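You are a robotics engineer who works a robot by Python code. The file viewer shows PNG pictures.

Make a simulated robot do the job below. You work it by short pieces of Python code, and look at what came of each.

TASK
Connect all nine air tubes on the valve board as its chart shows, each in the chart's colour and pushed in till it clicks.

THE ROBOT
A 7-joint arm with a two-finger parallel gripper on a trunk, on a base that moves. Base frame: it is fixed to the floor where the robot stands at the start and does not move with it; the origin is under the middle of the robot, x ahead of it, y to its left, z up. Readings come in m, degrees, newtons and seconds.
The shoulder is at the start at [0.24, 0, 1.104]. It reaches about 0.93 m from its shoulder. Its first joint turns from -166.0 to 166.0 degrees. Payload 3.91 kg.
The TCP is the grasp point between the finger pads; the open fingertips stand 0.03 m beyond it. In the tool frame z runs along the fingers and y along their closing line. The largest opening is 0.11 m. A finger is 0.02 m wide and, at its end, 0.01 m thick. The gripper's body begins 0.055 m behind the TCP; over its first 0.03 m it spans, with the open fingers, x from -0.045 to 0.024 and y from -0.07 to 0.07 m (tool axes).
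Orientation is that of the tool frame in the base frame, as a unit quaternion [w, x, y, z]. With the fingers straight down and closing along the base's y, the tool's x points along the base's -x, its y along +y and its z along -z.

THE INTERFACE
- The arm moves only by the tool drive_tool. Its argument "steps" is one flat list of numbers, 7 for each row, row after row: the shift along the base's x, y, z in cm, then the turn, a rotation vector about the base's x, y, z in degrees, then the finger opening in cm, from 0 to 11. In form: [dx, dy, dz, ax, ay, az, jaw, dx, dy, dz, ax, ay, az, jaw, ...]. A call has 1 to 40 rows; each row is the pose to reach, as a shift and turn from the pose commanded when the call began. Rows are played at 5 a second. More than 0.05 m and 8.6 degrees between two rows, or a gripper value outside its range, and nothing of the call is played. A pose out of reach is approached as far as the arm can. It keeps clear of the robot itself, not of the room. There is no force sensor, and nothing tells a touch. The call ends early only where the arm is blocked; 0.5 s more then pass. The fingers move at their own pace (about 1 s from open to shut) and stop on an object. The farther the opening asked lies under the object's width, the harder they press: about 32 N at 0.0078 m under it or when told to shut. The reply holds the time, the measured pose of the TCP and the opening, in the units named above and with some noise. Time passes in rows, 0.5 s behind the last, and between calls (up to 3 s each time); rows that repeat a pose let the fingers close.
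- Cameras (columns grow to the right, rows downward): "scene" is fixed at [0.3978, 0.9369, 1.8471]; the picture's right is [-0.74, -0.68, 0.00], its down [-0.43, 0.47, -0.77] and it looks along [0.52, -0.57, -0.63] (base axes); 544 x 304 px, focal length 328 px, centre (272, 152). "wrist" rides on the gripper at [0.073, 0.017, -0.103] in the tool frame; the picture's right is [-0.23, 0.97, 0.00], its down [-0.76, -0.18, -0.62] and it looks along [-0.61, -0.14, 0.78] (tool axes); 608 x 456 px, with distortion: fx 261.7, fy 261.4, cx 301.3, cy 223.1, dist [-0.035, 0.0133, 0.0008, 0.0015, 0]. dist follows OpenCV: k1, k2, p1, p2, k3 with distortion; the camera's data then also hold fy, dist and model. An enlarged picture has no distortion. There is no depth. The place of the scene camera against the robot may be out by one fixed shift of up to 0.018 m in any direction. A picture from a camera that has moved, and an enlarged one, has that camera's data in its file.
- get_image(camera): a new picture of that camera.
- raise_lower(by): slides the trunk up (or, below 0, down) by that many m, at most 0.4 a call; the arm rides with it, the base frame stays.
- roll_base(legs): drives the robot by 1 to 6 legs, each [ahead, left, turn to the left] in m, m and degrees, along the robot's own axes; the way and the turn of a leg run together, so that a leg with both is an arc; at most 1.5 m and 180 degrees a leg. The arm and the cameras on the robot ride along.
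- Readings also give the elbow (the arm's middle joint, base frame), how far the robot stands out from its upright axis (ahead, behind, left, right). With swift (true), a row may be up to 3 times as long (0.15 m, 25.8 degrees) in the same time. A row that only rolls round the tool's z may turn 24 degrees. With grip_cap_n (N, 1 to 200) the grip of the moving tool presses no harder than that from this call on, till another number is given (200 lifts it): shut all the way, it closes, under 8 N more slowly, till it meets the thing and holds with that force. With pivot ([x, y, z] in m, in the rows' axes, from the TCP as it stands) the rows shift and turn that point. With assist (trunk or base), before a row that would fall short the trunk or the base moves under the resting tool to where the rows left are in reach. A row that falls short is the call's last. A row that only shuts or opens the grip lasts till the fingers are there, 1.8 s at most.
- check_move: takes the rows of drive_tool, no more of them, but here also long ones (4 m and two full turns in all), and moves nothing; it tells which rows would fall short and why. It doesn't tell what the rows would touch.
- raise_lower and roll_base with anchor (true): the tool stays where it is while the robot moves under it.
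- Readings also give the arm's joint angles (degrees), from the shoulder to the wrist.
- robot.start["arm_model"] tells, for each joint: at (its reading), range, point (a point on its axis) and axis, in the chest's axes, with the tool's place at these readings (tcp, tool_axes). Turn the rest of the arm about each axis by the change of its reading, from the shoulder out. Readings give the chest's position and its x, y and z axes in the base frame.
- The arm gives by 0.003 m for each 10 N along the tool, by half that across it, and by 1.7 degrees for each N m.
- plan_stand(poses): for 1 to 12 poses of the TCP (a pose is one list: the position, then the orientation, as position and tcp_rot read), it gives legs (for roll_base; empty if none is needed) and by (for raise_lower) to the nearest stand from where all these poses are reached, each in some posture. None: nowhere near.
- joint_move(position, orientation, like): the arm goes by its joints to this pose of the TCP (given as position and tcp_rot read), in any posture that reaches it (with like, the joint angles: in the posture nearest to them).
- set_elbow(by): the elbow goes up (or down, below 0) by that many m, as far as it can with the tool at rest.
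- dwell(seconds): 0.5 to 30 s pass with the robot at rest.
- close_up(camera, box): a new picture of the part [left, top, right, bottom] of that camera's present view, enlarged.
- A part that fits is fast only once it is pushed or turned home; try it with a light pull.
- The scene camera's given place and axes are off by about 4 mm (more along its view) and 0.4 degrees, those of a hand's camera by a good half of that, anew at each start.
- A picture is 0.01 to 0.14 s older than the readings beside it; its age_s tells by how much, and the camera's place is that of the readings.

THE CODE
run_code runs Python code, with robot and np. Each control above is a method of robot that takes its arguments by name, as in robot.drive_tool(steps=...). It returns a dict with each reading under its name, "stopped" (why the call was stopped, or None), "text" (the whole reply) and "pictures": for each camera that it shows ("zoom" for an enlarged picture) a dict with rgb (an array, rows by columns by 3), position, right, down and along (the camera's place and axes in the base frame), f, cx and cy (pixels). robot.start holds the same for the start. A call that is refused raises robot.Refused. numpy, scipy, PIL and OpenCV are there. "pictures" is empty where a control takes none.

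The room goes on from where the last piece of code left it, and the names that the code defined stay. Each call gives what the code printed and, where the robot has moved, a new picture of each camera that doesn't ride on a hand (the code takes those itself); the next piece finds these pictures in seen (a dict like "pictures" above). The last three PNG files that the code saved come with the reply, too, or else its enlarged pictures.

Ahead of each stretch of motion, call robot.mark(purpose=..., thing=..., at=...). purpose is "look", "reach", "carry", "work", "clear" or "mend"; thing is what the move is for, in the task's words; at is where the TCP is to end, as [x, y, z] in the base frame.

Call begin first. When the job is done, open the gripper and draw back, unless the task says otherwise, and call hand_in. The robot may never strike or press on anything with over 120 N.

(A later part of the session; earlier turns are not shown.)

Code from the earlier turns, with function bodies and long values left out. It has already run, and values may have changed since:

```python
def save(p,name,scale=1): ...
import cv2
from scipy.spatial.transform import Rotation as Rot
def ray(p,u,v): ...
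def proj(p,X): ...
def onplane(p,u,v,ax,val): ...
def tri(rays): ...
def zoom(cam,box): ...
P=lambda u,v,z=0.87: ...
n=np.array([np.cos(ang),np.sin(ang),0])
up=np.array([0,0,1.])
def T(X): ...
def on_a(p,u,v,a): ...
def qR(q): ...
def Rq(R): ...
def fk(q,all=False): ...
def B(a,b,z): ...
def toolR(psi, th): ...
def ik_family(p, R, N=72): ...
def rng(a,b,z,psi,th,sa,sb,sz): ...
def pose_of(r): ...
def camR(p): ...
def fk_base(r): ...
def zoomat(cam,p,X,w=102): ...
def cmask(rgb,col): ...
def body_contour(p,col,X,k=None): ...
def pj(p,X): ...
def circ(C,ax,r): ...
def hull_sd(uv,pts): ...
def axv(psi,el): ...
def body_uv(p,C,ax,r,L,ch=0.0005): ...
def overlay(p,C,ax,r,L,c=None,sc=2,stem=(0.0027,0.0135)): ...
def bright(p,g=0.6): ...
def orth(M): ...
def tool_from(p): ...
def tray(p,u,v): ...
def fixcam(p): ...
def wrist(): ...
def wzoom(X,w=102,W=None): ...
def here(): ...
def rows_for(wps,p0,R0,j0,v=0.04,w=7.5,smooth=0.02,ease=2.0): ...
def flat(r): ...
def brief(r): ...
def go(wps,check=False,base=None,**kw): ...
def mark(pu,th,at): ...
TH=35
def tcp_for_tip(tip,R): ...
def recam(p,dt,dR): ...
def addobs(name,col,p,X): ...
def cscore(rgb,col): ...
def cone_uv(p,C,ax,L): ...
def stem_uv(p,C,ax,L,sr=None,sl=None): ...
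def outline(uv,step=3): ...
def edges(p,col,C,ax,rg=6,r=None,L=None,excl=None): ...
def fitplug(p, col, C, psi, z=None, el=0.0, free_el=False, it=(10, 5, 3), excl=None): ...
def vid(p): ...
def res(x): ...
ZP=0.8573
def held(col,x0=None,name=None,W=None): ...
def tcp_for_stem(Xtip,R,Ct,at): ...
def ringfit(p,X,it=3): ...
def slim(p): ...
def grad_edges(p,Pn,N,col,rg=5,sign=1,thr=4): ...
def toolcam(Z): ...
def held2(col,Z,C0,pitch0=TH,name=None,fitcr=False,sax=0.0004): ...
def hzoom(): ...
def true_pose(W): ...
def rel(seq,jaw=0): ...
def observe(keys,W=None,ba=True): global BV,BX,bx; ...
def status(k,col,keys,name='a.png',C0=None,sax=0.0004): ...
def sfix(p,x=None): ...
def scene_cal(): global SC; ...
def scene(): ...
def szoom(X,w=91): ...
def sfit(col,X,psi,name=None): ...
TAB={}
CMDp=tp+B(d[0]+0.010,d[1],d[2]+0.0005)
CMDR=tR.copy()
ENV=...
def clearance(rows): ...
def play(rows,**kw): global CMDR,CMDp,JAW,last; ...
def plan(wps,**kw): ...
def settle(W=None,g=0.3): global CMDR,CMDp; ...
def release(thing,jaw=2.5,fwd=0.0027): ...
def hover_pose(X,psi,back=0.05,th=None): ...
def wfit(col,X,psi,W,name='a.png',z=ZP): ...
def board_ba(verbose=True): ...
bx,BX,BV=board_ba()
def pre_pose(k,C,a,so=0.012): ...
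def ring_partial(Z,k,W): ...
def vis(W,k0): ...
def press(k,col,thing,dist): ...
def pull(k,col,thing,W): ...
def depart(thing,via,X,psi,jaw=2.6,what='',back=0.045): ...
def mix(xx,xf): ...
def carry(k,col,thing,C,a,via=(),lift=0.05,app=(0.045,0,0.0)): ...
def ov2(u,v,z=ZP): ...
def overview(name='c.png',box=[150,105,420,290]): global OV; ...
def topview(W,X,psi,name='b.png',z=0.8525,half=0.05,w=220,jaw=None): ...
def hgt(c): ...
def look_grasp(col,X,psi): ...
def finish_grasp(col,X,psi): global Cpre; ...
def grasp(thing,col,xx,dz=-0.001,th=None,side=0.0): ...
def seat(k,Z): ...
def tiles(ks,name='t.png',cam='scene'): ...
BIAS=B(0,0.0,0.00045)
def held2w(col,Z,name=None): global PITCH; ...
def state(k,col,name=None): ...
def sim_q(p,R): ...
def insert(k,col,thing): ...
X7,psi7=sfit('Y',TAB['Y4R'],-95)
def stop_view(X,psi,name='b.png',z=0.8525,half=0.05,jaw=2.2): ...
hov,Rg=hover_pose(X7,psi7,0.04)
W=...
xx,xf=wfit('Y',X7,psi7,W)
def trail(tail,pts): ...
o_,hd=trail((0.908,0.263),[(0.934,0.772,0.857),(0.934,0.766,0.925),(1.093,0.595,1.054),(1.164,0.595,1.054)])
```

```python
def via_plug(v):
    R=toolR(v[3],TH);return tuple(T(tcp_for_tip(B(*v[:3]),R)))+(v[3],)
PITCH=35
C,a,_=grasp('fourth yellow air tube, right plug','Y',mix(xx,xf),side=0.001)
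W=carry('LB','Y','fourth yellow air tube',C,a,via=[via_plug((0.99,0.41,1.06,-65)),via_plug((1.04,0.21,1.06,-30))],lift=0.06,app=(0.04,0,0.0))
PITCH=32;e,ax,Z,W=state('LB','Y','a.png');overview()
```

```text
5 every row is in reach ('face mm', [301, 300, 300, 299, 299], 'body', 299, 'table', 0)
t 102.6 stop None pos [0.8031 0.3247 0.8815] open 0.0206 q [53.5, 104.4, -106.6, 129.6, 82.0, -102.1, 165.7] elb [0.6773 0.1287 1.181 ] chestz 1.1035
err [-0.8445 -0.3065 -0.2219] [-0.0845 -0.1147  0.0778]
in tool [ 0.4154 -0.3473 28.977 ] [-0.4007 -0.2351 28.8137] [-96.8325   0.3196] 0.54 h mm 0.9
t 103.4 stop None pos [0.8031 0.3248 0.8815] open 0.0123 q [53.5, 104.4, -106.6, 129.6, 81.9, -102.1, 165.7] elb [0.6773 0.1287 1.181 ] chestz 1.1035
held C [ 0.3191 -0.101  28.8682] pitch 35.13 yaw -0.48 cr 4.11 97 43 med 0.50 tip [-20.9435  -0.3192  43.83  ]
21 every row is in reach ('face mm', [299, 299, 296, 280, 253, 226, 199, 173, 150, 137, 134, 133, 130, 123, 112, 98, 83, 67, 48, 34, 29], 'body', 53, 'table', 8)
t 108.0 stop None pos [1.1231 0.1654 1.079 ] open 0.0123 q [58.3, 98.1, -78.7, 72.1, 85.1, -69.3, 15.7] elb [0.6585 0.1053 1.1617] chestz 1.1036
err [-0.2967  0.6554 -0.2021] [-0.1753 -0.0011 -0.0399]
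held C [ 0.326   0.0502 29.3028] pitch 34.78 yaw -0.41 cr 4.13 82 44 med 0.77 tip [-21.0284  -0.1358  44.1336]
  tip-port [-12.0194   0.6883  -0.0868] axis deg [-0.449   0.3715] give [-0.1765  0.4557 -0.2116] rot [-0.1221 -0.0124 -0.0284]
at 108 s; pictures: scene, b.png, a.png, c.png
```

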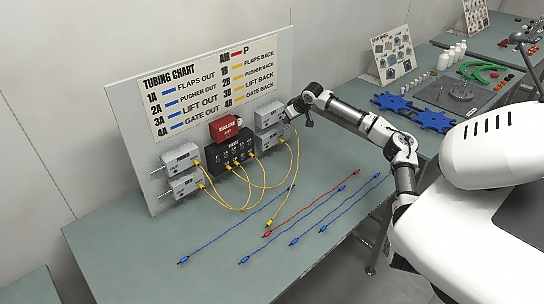

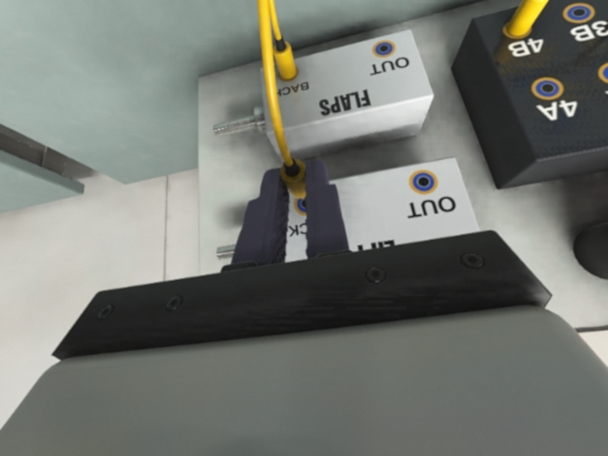

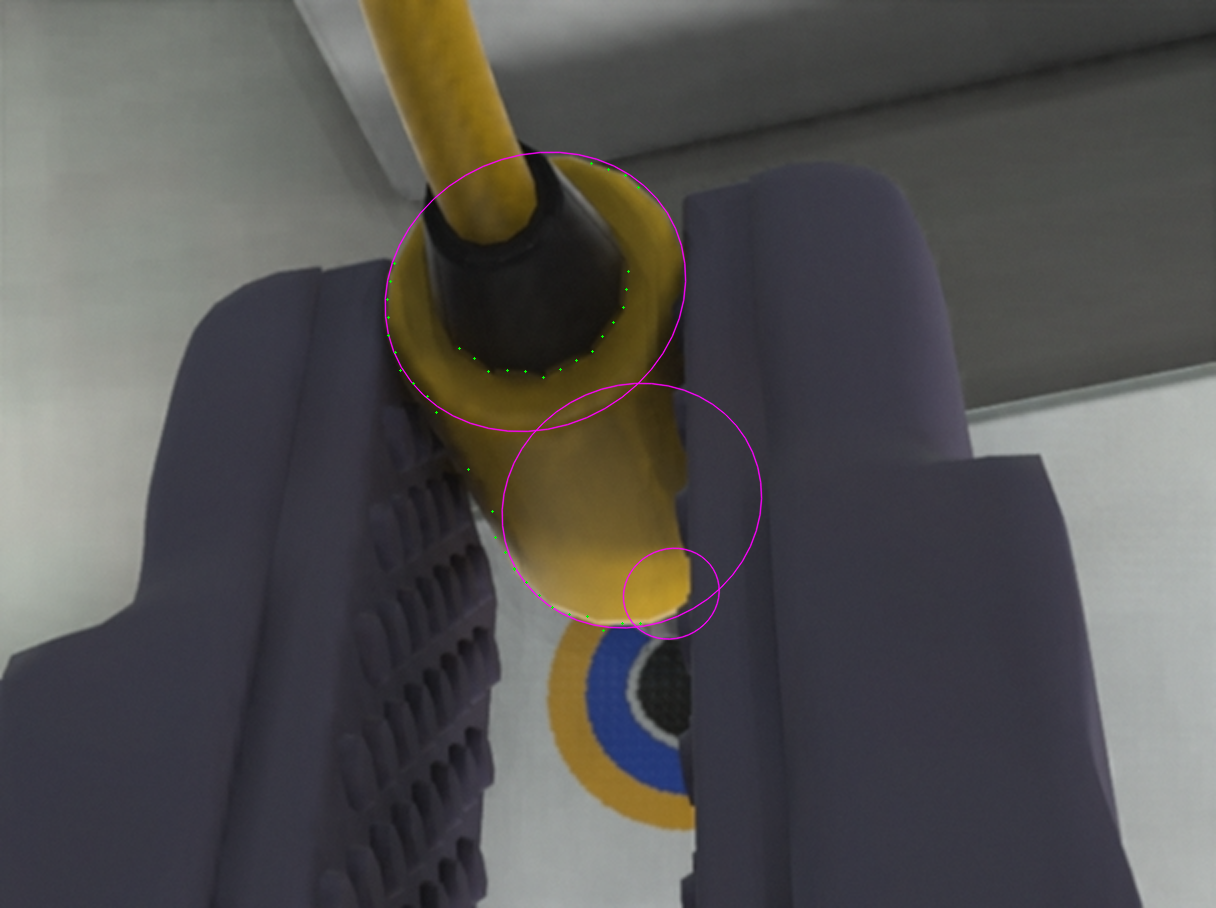

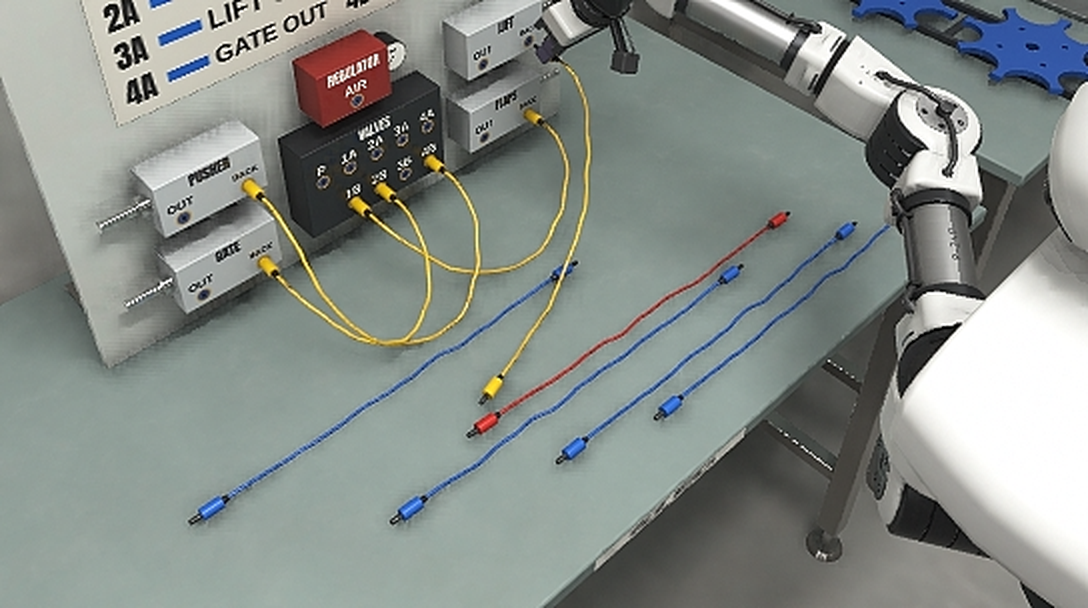

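```python
insert('LB','Y','fourth yellow air tube at LIFT BACK')
overview()
X8,psi8=sfit('Y',ov2(494,381),105)
stop_view(X8,psi8)
```

```text
held C [ 0.3639  0.0302 29.257 ] pitch 34.91 yaw -0.48 cr 4.13 77 44 med 0.58 tip [-20.9575  -0.1889  44.1349]
  tip-port [-12.0639   0.6545  -0.1316] axis deg [-0.5224  0.245 ] give [-0.164   0.4881 -0.2113] rot [-0.1217 -0.0124 -0.0283]
ring (array([-0.0225,  0.0509]), 63, np.float64(0.019051956615778742))
t 109.1 stop None pos [1.1389 0.1649 1.0795] open 0.0124 q [55.1, 98.0, -78.6, 66.9, 85.0, -69.6, 13.5] elb [0.6743 0.1174 1.1594] chestz 1.1037
held C [ 0.3013  0.2043 29.2091] pitch 34.77 yaw 0.01 cr 4.12 78 43 med 0.77 tip [-21.0564   0.208   44.0364]
  tip-port [4.176  0.2505 1.1319] axis deg [-0.0027  0.1135] give [-1.8851  0.3729  0.5386] rot [-0.1662  0.2547  0.0001]
t 110.1 stop None pos [1.1482 0.1651 1.0796] open 0.0123 q [52.5, 98.0, -78.4, 62.6, 85.3, -70.4, 11.4] elb [0.6863 0.1295 1.1585] chestz 1.104
held C [ 0.3987  0.0223 29.2046] pitch 34.51 yaw -0.39 cr 4.12 70 43 med 0.55 tip [-21.0267  -0.1557  43.9328]
  tip-port [13.6954 -0.2568  0.9239] axis deg [-0.2996 -0.311 ] give [-7.0126  0.1256  0.7378] rot [-0.0766  0.9446  0.1039]
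t 110.9 stop None pos [1.1475 0.164  1.0792] open 0.0123 q [54.0, 97.6, -78.2, 65.3, 84.1, -69.1, 13.0] elb [0.6798 0.1255 1.1595] chestz 1.1046
held C [ 0.3583  0.0199 29.2996] pitch 34.77 yaw -0.36 cr 4.14 75 44 med 0.60 tip [-20.9992  -0.1437  44.1263]
  tip-port [13.4073 -0.4024  1.3848] axis deg [-0.4557  0.8365] give [2.04   0.1684 0.3663] rot [-0.2416 -0.4652 -0.0863]
OK LB
scene plug [0.9    0.4762 0.8573] 108.39803230262231 34 0.43
at 111 s; pictures: scene, a.png, c.png, b.png
```

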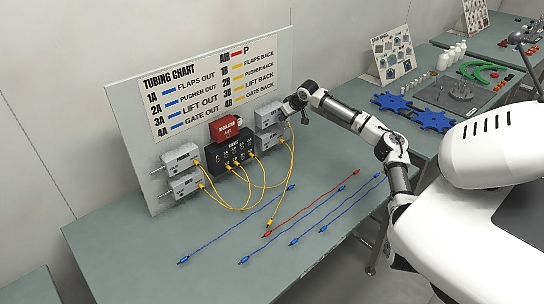

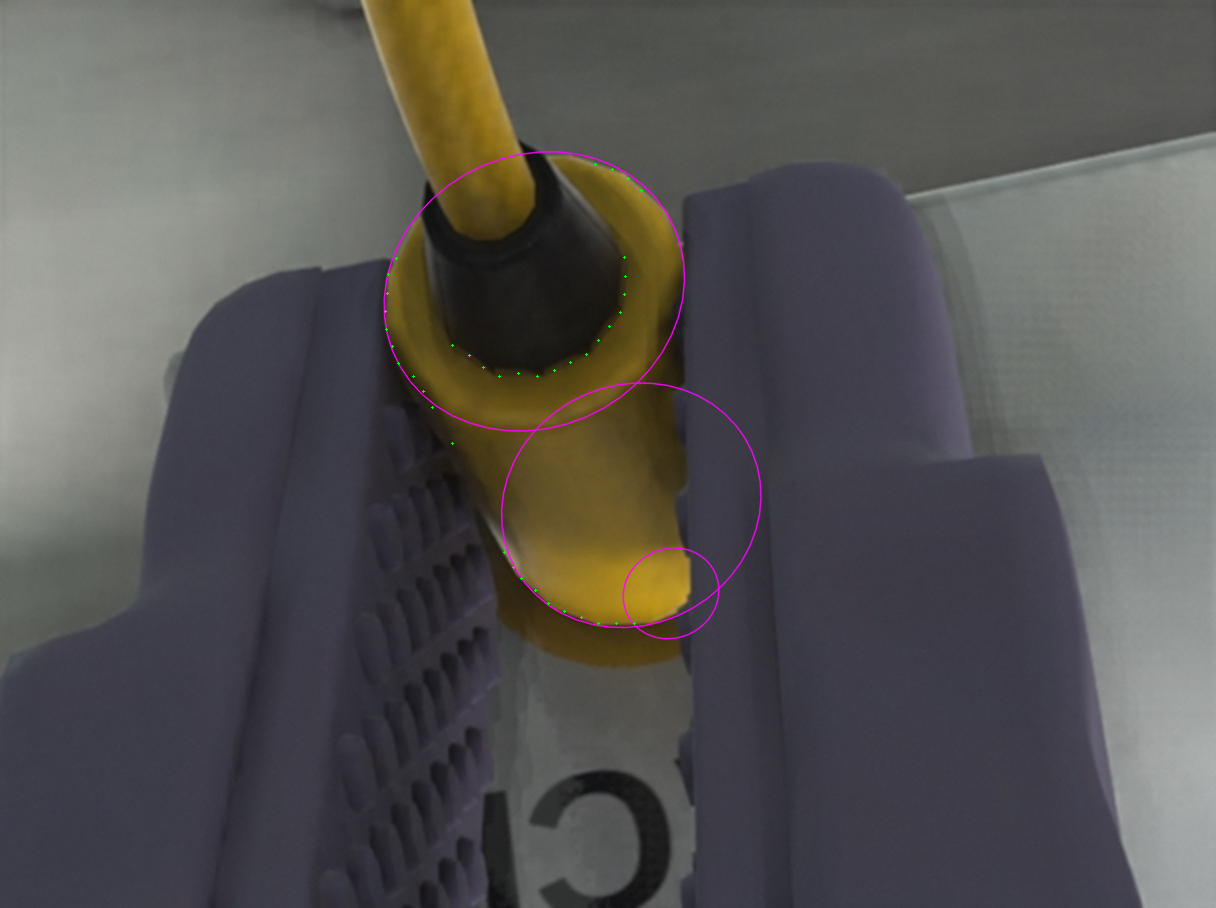

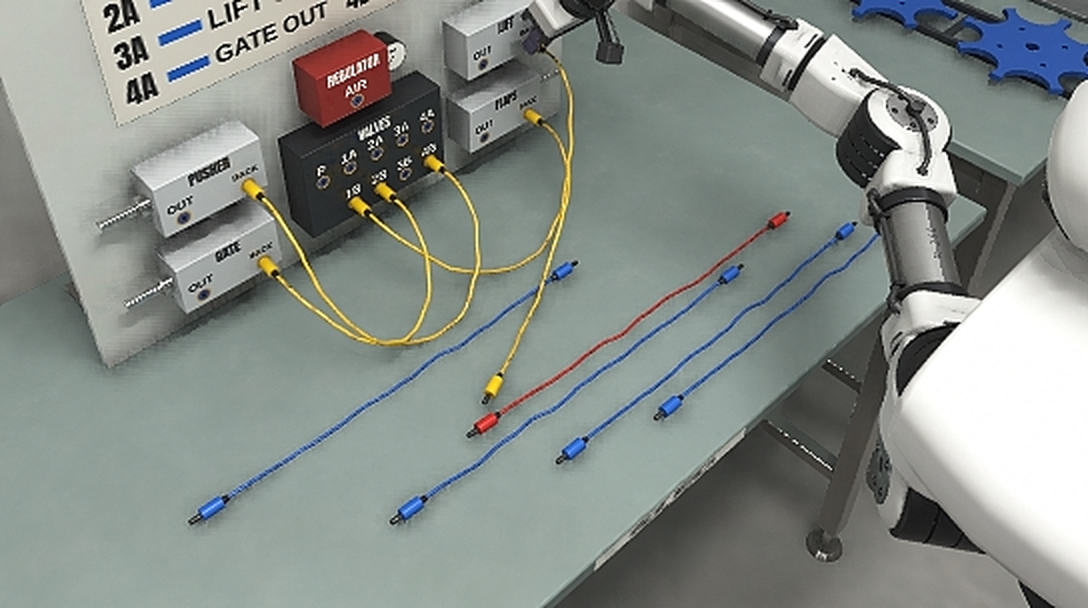

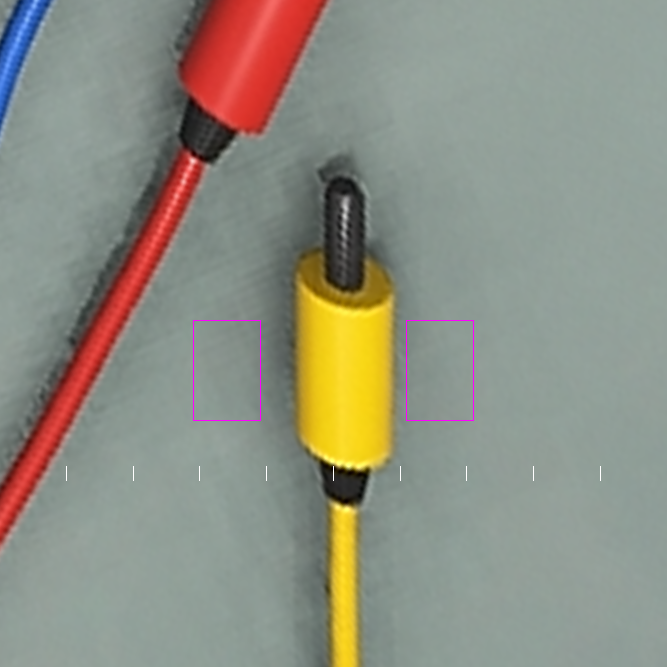

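```python
W=depart('fourth yellow air tube in LIFT BACK',[(1.0,0.29,1.10,45)],X8,psi8,jaw=2.5,what='fourth yellow air tube, other plug',back=0.04)
xx,xf=wfit('Y',X8,psi8,W)
def sane(xx,xf,X,psi): return np.linalg.norm(xx[:2]-X[:2])<0.005 and abs(xf[2]-ZP)<0.002 and abs(np.degrees(xf[4]))<2.5 and abs((np.degrees(xx[3])-psi+180)%360-180)<5
assert sane(xx,xf,X8,psi8)
PITCH=35
C,a,_=grasp('fourth yellow air tube, other plug','Y',mix(xx,xf))
W=carry('3B','Y','fourth yellow air tube',C,a,lift=0.075,app=(0.04,0,0.018))
e,ax,Z,W=state('3B','Y','a.png');overview()
```

```text
t 111.7 stop None pos [1.1469 0.1651 1.0781] open 0.0252 q [53.8, 98.5, -79.3, 64.6, 85.9, -68.8, 12.7] elb [0.6802 0.1268 1.163 ] chestz 1.1019
20 every row is in reach ('face mm', [7, 18, 33, 47, 61, 75, 90, 105, 116, 124, 129, 133, 138, 144, 151, 155, 152, 145, 141, 140], 'body', 31, 'table', 34)
t 116.2 stop None pos [0.9162 0.4391 0.9144] open 0.0252 q [54.3, 74.1, -79.0, 97.7, 108.6, -91.4, -69.3] elb [0.6721 0.1296 1.0139] chestz 1.1059
err [-0.0877  0.1465  0.5305] [-0.2108 -0.0106  0.0385]
plug [0.8999 0.4759 0.8573] 108.36 132 0.46 | free [0.9    0.4755 0.8575] [108.4723   0.6485] 0.31
5 every row is in reach ('face mm', [141, 143, 146, 148, 149], 'body', 140, 'table', 0)
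t 117.6 stop None pos [0.9069 0.461  0.8808] open 0.0252 q [54.0, 71.6, -82.3, 99.8, 105.5, -87.9, -68.3] elb [0.6703 0.1341 0.9961] chestz 1.1044
err [-1.4202  0.849   0.1274] [-0.2677 -0.0235 -0.186 ]
in tool [ 1.1363  0.3554 28.7141] [ 0.4737 -0.9281 28.5132] [108.2783   0.2486] 0.38 h mm 0.67
t 118.3 stop None pos [0.9072 0.4602 0.8826] open 0.0124 q [54.0, 71.6, -82.3, 99.7, 105.5, -88.0, -68.4] elb [0.6703 0.1341 0.9961] chestz 1.1043
held C [ 0.6688  0.2214 28.3283] pitch 34.86 yaw -0.02 cr 4.11 96 43 med 0.29 tip [-20.6662   0.2144  43.1882]
23 every row is in reach ('face mm', [149, 149, 148, 148, 151, 157, 158, 151, 143, 136, 130, 124, 120, 116, 110, 100, 91, 82, 73, 61, 45, 32, 28], 'body', 52, 'table', 7)
t 123.2 stop None pos [1.1231 0.3793 0.9721] open 0.0124 q [45.4, 88.4, -83.6, 88.2, 64.1, -70.8, 45.5] elb [0.7197 0.1623 1.1004] chestz 1.108
err [ 0.1154 -0.8484  0.244 ] [ 0.1498 -0.0421  0.084 ]
held C [ 0.7029  0.1531 28.5484] pitch 35.04 yaw -0.12 cr 4.11 81 43 med 0.54 tip [-20.5836   0.1008  43.4776]
  tip-port [-11.7567  -0.7542   0.3148] axis deg [-0.0304 -0.1594] give [ 0.0981 -0.5134  0.057 ] rot [ 0.1082 -0.019   0.0592]
at 123 s; pictures: scene, b.png, a.png, c.png
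```

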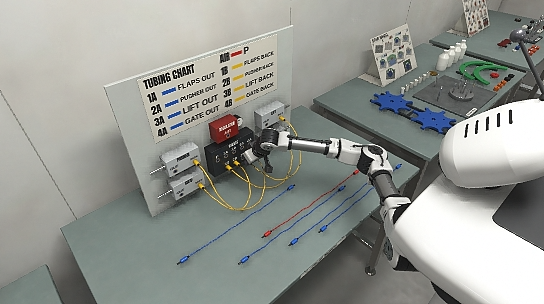

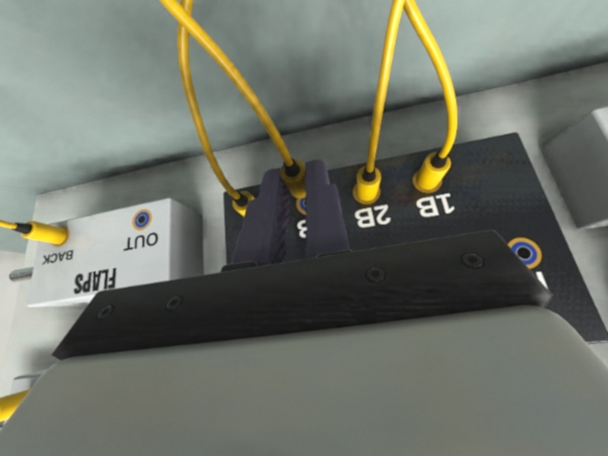

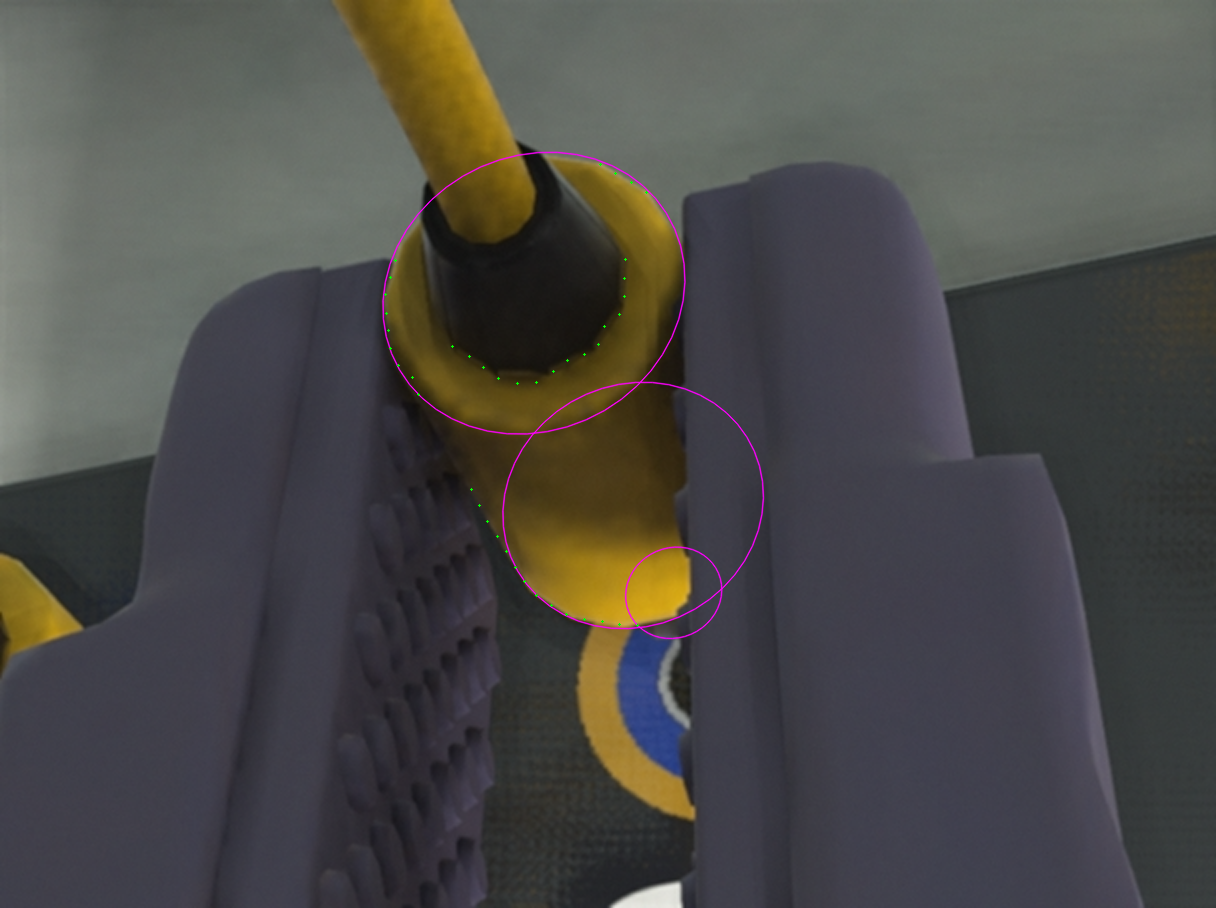

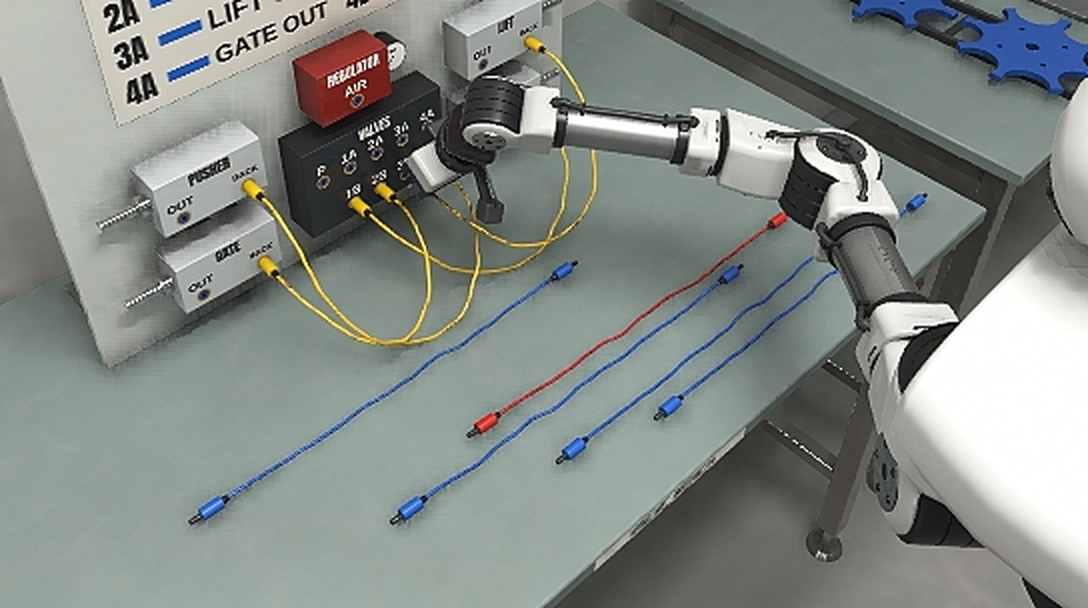

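```python
insert('3B','Y','fourth yellow air tube at 3B')
X9,psi9=sfit('B',TAB['B1R'],-95)
stop_view(X9,psi9,half=0.08)
hov,Rg=hover_pose(X9,psi9,0.0)
S=sfix(zoom('scene',[220,130,330,200]));im=cv2.resize(S['rgb'],None,fx=2,fy=2,interpolation=cv2.INTER_CUBIC)
for q in pj(S,hov+ENV[4:12]@Rg.T): cv2.circle(im,(int(q[0]*2),int(q[1]*2)),4,(255,0,0),-1)
print(np.array([T(x) for x in hov+ENV[4:12]@Rg.T]))
save(im,'c.png')
```

```text
held C [ 0.6954  0.1481 28.5834] pitch 34.90 yaw -0.13 cr 4.11 82 43 med 0.51 tip [-20.6274   0.0899  43.4607]
  tip-port [-11.7457  -0.7259   0.249 ] axis deg [-0.0437 -0.0202] give [ 0.0825 -0.4755 -0.0464] rot [ 0.1091 -0.0186  0.0592]
ring (array([0.4461, 0.18  ]), 47, np.float64(0.010422613704833862))
t 124.5 stop None pos [1.1384 0.3796 0.9724] open 0.0124 q [43.0, 89.1, -83.9, 83.7, 65.4, -69.8, 43.6] elb [0.7263 0.1714 1.1056] chestz 1.1056
held C [ 0.6755  0.145  28.6138] pitch 34.75 yaw -0.15 cr 4.11 76 43 med 0.61 tip [-20.6865   0.0765  43.4347]
  tip-port [4.717  0.0947 0.6229] axis deg [-0.1905 -0.1921] give [-1.1017 -0.6138  0.1623] rot [ 0.0613  0.3047 -0.0647]
t 125.5 stop None pos [1.1493 0.3805 0.973 ] open 0.0124 q [41.0, 89.1, -83.5, 79.9, 66.5, -70.4, 41.4] elb [0.7347 0.1863 1.105 ] chestz 1.1067
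held C [ 0.7844  0.1595 28.4965] pitch 33.63 yaw -0.01 cr 4.12 76 43 med 0.44 tip [-20.8648   0.1553  42.8948]
  tip-port [13.4068  0.0657  0.7343] axis deg [-0.0317 -0.166 ] give [-6.7974 -0.6866  0.5209] rot [-0.0524  1.4046 -0.0473]
t 126.3 stop None pos [1.1474 0.3811 0.9725] open 0.0124 q [42.1, 88.8, -83.5, 82.0, 64.8, -69.6, 42.9] elb [0.7289 0.1785 1.1028] chestz 1.1061
held C [ 0.7797  0.1673 28.4851] pitch 34.79 yaw -0.02 cr 4.12 81 43 med 0.49 tip [-20.5722   0.1601  43.3208]
  tip-port [14.5582  1.2129  0.6374] axis deg [-0.0829  0.2748] give [ 3.4826  0.4898 -0.2025] rot [-0.0674 -0.2017 -0.0922]
OK 3B
scene plug [0.978  0.2892 0.8573] -94.93782969368945 26 0.52
[[0.9057 0.316  0.9418]
 [0.9053 0.359  1.0033]
 [1.0497 0.3174 0.9418]
 [1.0493 0.3604 1.0033]
 [0.9053 0.3586 0.912 ]
 [0.9049 0.4016 0.9735]
 [1.0493 0.36   0.912 ]
 [1.0489 0.403  0.9735]]
at 126 s; pictures: scene, a.png, b.png, c.png
```

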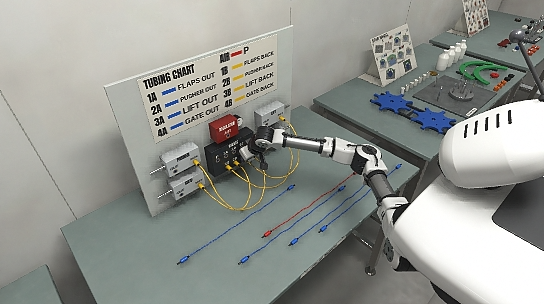

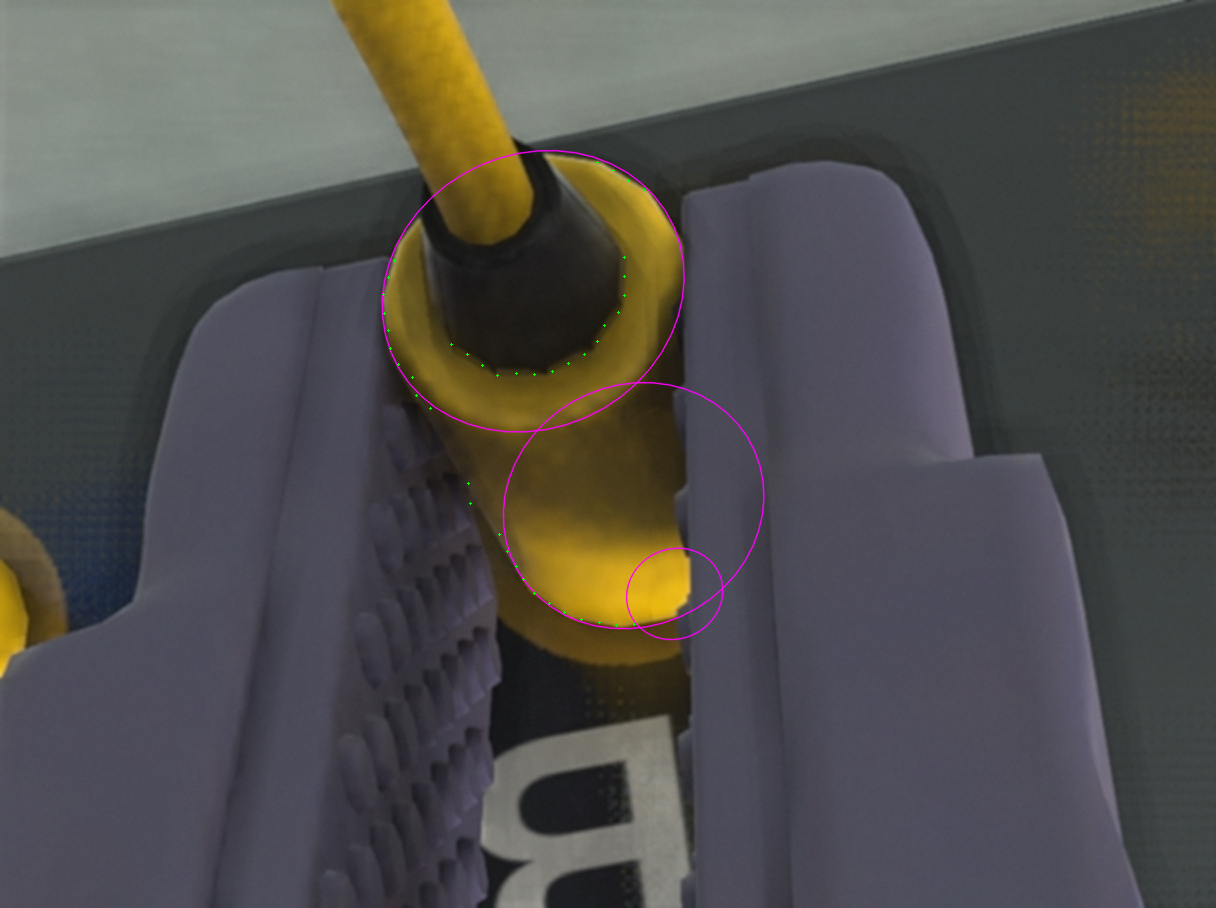

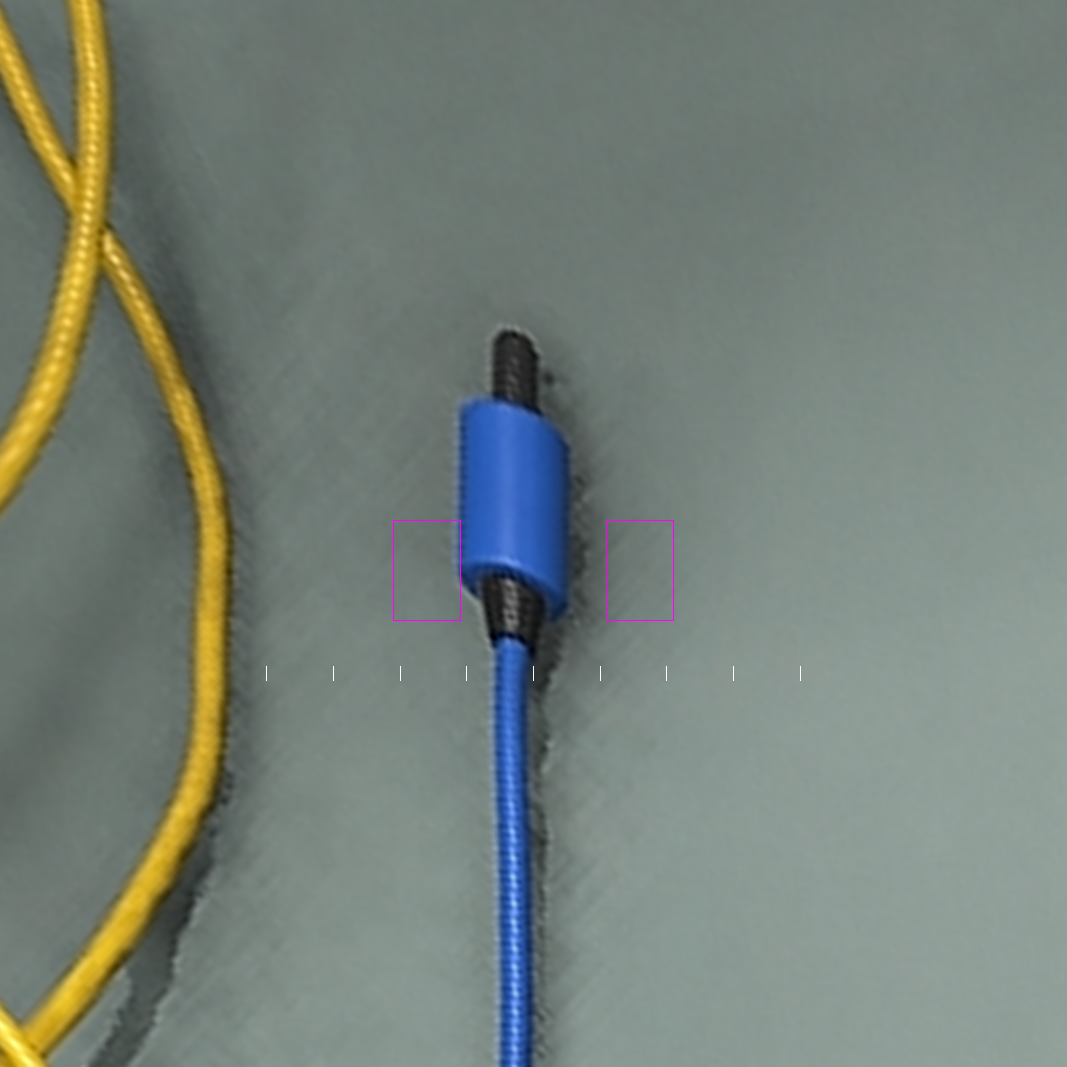

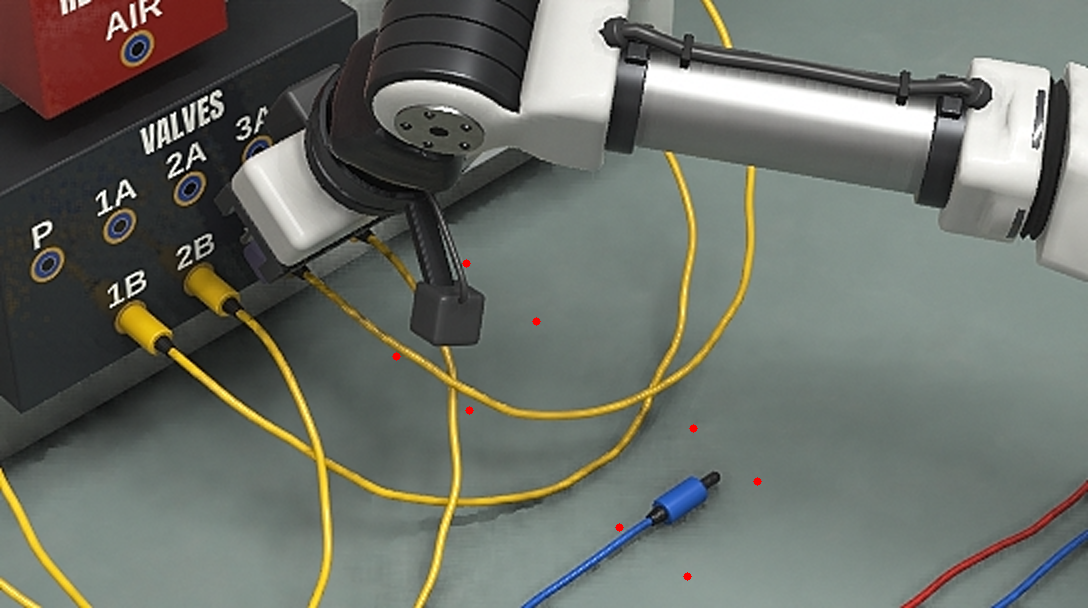

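```python
W=depart('fourth yellow air tube in 3B',[(1.03,0.35,1.03,-50)],X9,psi9,jaw=2.6,what='first blue air tube, right plug',back=0.04)
xx,xf=wfit('B',X9,psi9,W)
assert sane(xx,xf,X9,psi9)
PITCH=35
C,a,_=grasp('first blue air tube, right plug','B',mix(xx,xf))
W=carry('4A','B','first blue air tube',C,a,lift=0.09,app=(0.045,0,0.005))
e,ax,Z,W=state('4A','B','a.png');overview()
```

```text
t 127.2 stop None pos [1.1496 0.3815 0.9724] open 0.0254 q [41.8, 88.7, -83.5, 81.8, 64.6, -69.6, 43.0] elb [0.7323 0.1776 1.1028] chestz 1.1062
17 every row is in reach ('face mm', [6, 16, 31, 43, 54, 65, 77, 90, 99, 103, 105, 107, 111, 115, 120, 125, 126], 'body', 30, 'table', 34)
t 131.1 stop None pos [0.9796 0.3289 0.9151] open 0.0254 q [39.5, 102.9, -104.9, 94.7, 80.5, -102.3, 142.2] elb [0.7353 0.1957 1.1716] chestz 1.1007
err [1.2883 0.3349 1.3535] [-0.1265  0.0534 -0.2309]
plug [0.9782 0.2877 0.8573] -95.88 129 0.61 | free [0.9784 0.2892 0.8582] [-95.8738  -0.1824] 0.36
5 every row is in reach ('face mm', [126, 126, 126, 125, 125], 'body', 124, 'table', 0)
t 132.6 stop None pos [0.9783 0.3071 0.8803] open 0.0254 q [41.3, 100.3, -107.9, 94.5, 77.4, -99.2, 142.0] elb [0.7338 0.1832 1.1576] chestz 1.1025
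err [-0.9583  0.5896 -0.6191] [0.0325 0.0607 0.2728]
in tool [-1.2507  0.2041 29.7359] [-1.424   0.9029 29.0094] [-95.6308   0.4984] 0.77 h mm 1.28
t 133.3 stop None pos [0.978  0.3074 0.8802] open 0.0123 q [41.2, 100.2, -107.8, 94.3, 77.6, -99.5, 142.3] elb [0.7307 0.1835 1.1556] chestz 1.1025
held C [-1.3011 -0.1109 29.2279] pitch 35.07 yaw -0.42 cr 4.11 75 42 med 0.47 tip [-22.5792  -0.3029  44.1679]
20 every row is in reach ('face mm', [125, 125, 125, 125, 121, 116, 112, 109, 107, 106, 105, 102, 95, 89, 84, 78, 67, 49, 35, 30], 'body', 54, 'table', 7)
t 137.7 stop None pos [1.1202 0.3398 1.0282] open 0.0122 q [49.4, 101.5, -88.6, 86.9, 78.3, -65.0, 42.7] elb [0.6955 0.1454 1.1785] chestz 1.1029
err [0.4273 0.2559 0.4328] [-0.2206 -0.0402 -0.1118]
held C [-1.6116 -0.0434 28.8626] pitch 31.66 yaw -0.43 cr 4.10 56 36 med 0.41 tip [-23.7408  -0.2371  42.5105]
  tip-port [-11.6363  -0.3065   2.3192] axis deg [-0.5477  3.4761] give [ 0.199  -0.262  -0.3347] rot [-0.1512 -0.048  -0.1004]
at 138 s; pictures: scene, b.png, a.png, c.png
```

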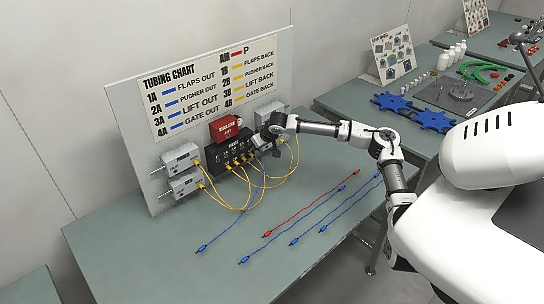

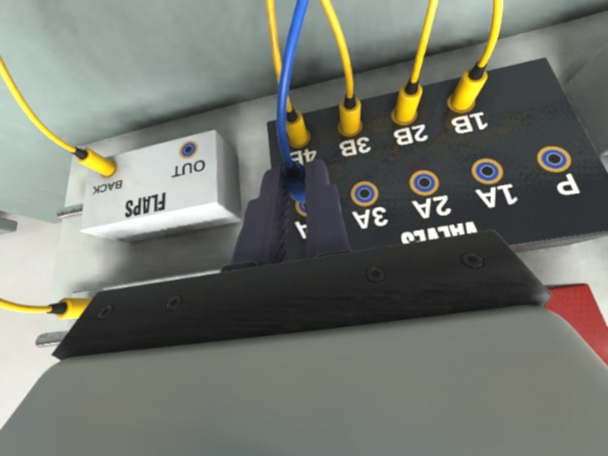

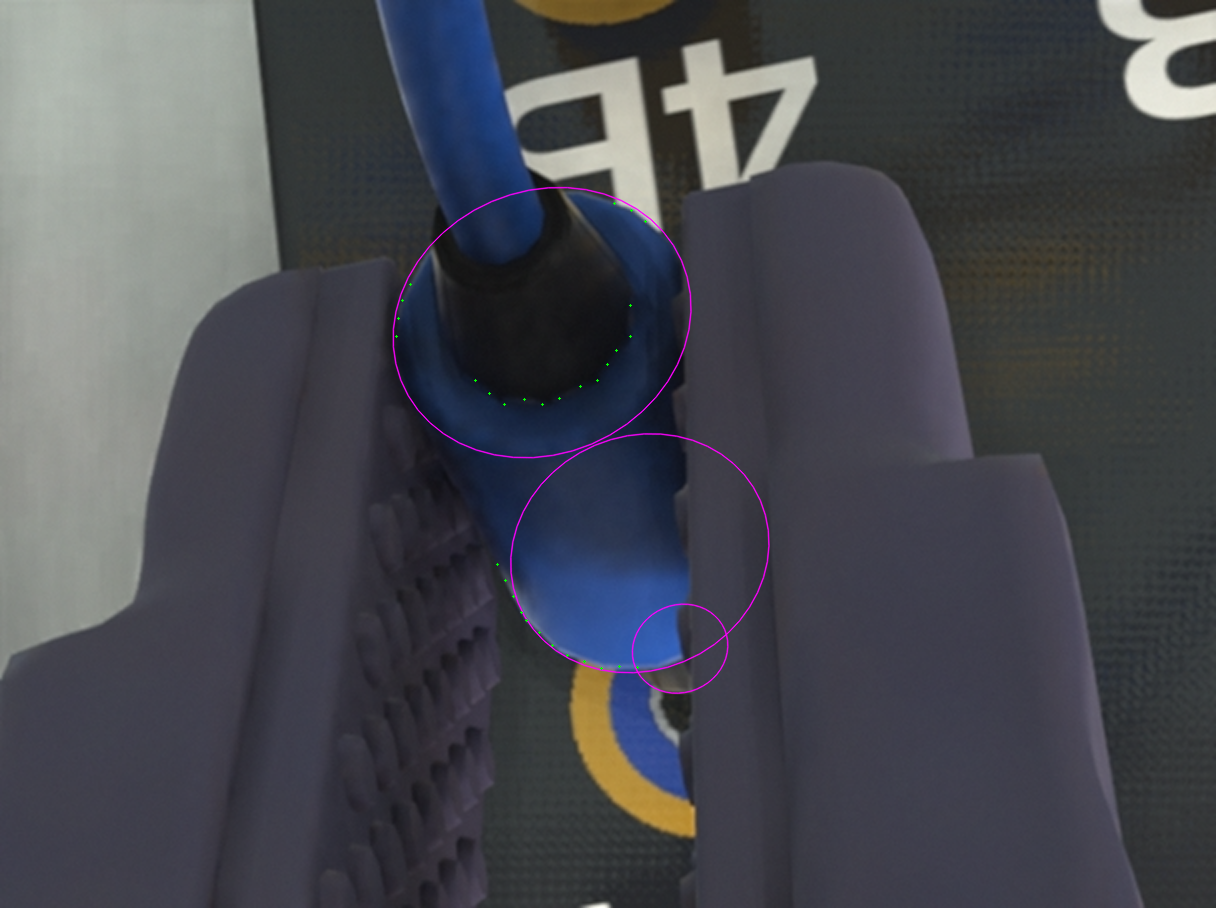

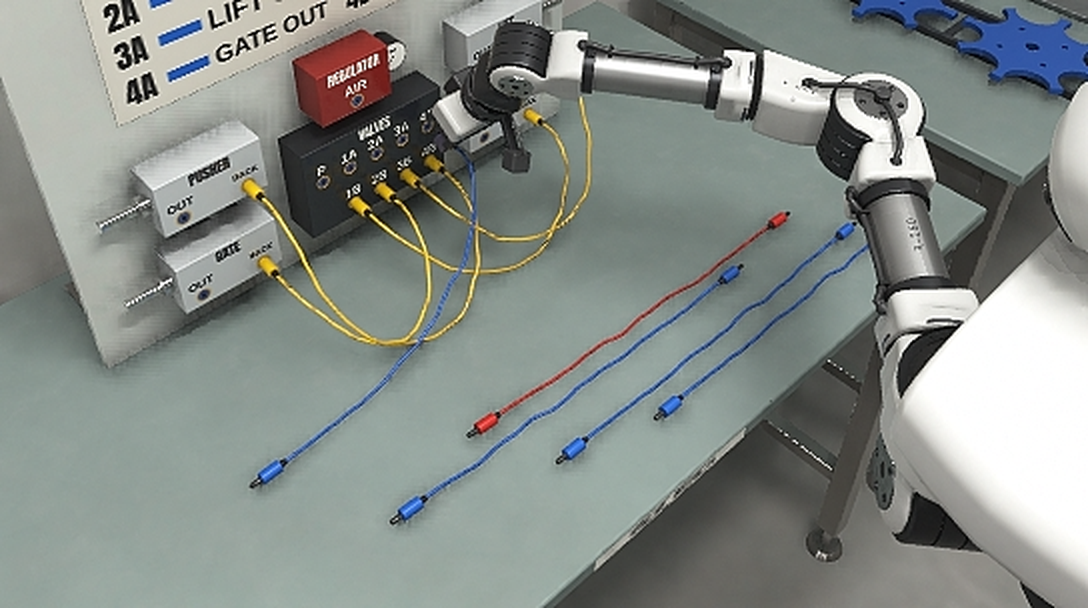

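```python
insert('4A','B','first blue air tube at 4A')
overview()
X10,psi10=sfit('B',ov2(280,464),90)
stop_view(X10,psi10)
```

```text
held C [-1.6313 -0.0499 28.9086] pitch 31.65 yaw -0.46 cr 4.10 53 33 med 0.41 tip [-23.7639  -0.258   42.5507]
  tip-port [-11.551   -0.3154   2.3216] axis deg [-0.5797  3.4911] give [ 0.2351 -0.2991 -0.2705] rot [-0.1505 -0.0483 -0.1008]
ring (array([0.2515, 0.0353]), 42, np.float64(0.013389872514527577))
t 139.2 stop None pos [1.138  0.3393 1.0279] open 0.0122 q [45.2, 100.8, -88.2, 78.7, 82.1, -68.1, 36.8] elb [0.7158 0.1688 1.1738] chestz 1.1029
held C [-1.5882 -0.0501 28.8702] pitch 31.70 yaw -0.41 cr 4.10 59 42 med 0.44 tip [-23.7082  -0.2371  42.5328]
  tip-port [ 4.7247 -0.2726  0.377 ] axis deg [-0.2068 -0.3802] give [-0.7886 -0.6133 -0.1922] rot [-0.0013  0.2796 -0.3445]
t 140.2 stop None pos [1.149  0.3408 1.0287] open 0.0122 q [43.0, 101.1, -89.0, 74.7, 83.6, -68.3, 34.7] elb [0.7223 0.1779 1.1722] chestz 1.1053
held C [-1.568  -0.0539 28.8577] pitch 30.83 yaw -0.33 cr 4.10 58 44 med 0.53 tip [-23.8929  -0.2042  42.1835]
  tip-port [14.3563 -0.5895  0.5634] axis deg [-0.193  -0.2992] give [-5.7601 -0.8888  0.147 ] rot [-0.0324  1.0675 -0.4122]
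t 140.9 stop None pos [1.1478 0.3399 1.0284] open 0.0122 q [44.0, 101.0, -88.8, 76.6, 82.4, -67.3, 35.9] elb [0.7221 0.171  1.1743] chestz 1.1036
held C [-1.5264 -0.03   28.7207] pitch 31.09 yaw -0.28 cr 4.10 60 43 med 0.50 tip [-23.7917  -0.1552  42.146 ]
  tip-port [13.7913 -0.6596  0.9674] axis deg [-0.0159  0.6149] give [ 2.0207 -1.1006 -0.2935] rot [-0.0968 -0.1025 -0.2914]
OK 4A
scene plug [0.9741 0.7169 0.8573] 91.65608429319421 39 0.53
at 141 s; pictures: scene, a.png, c.png, b.png
```

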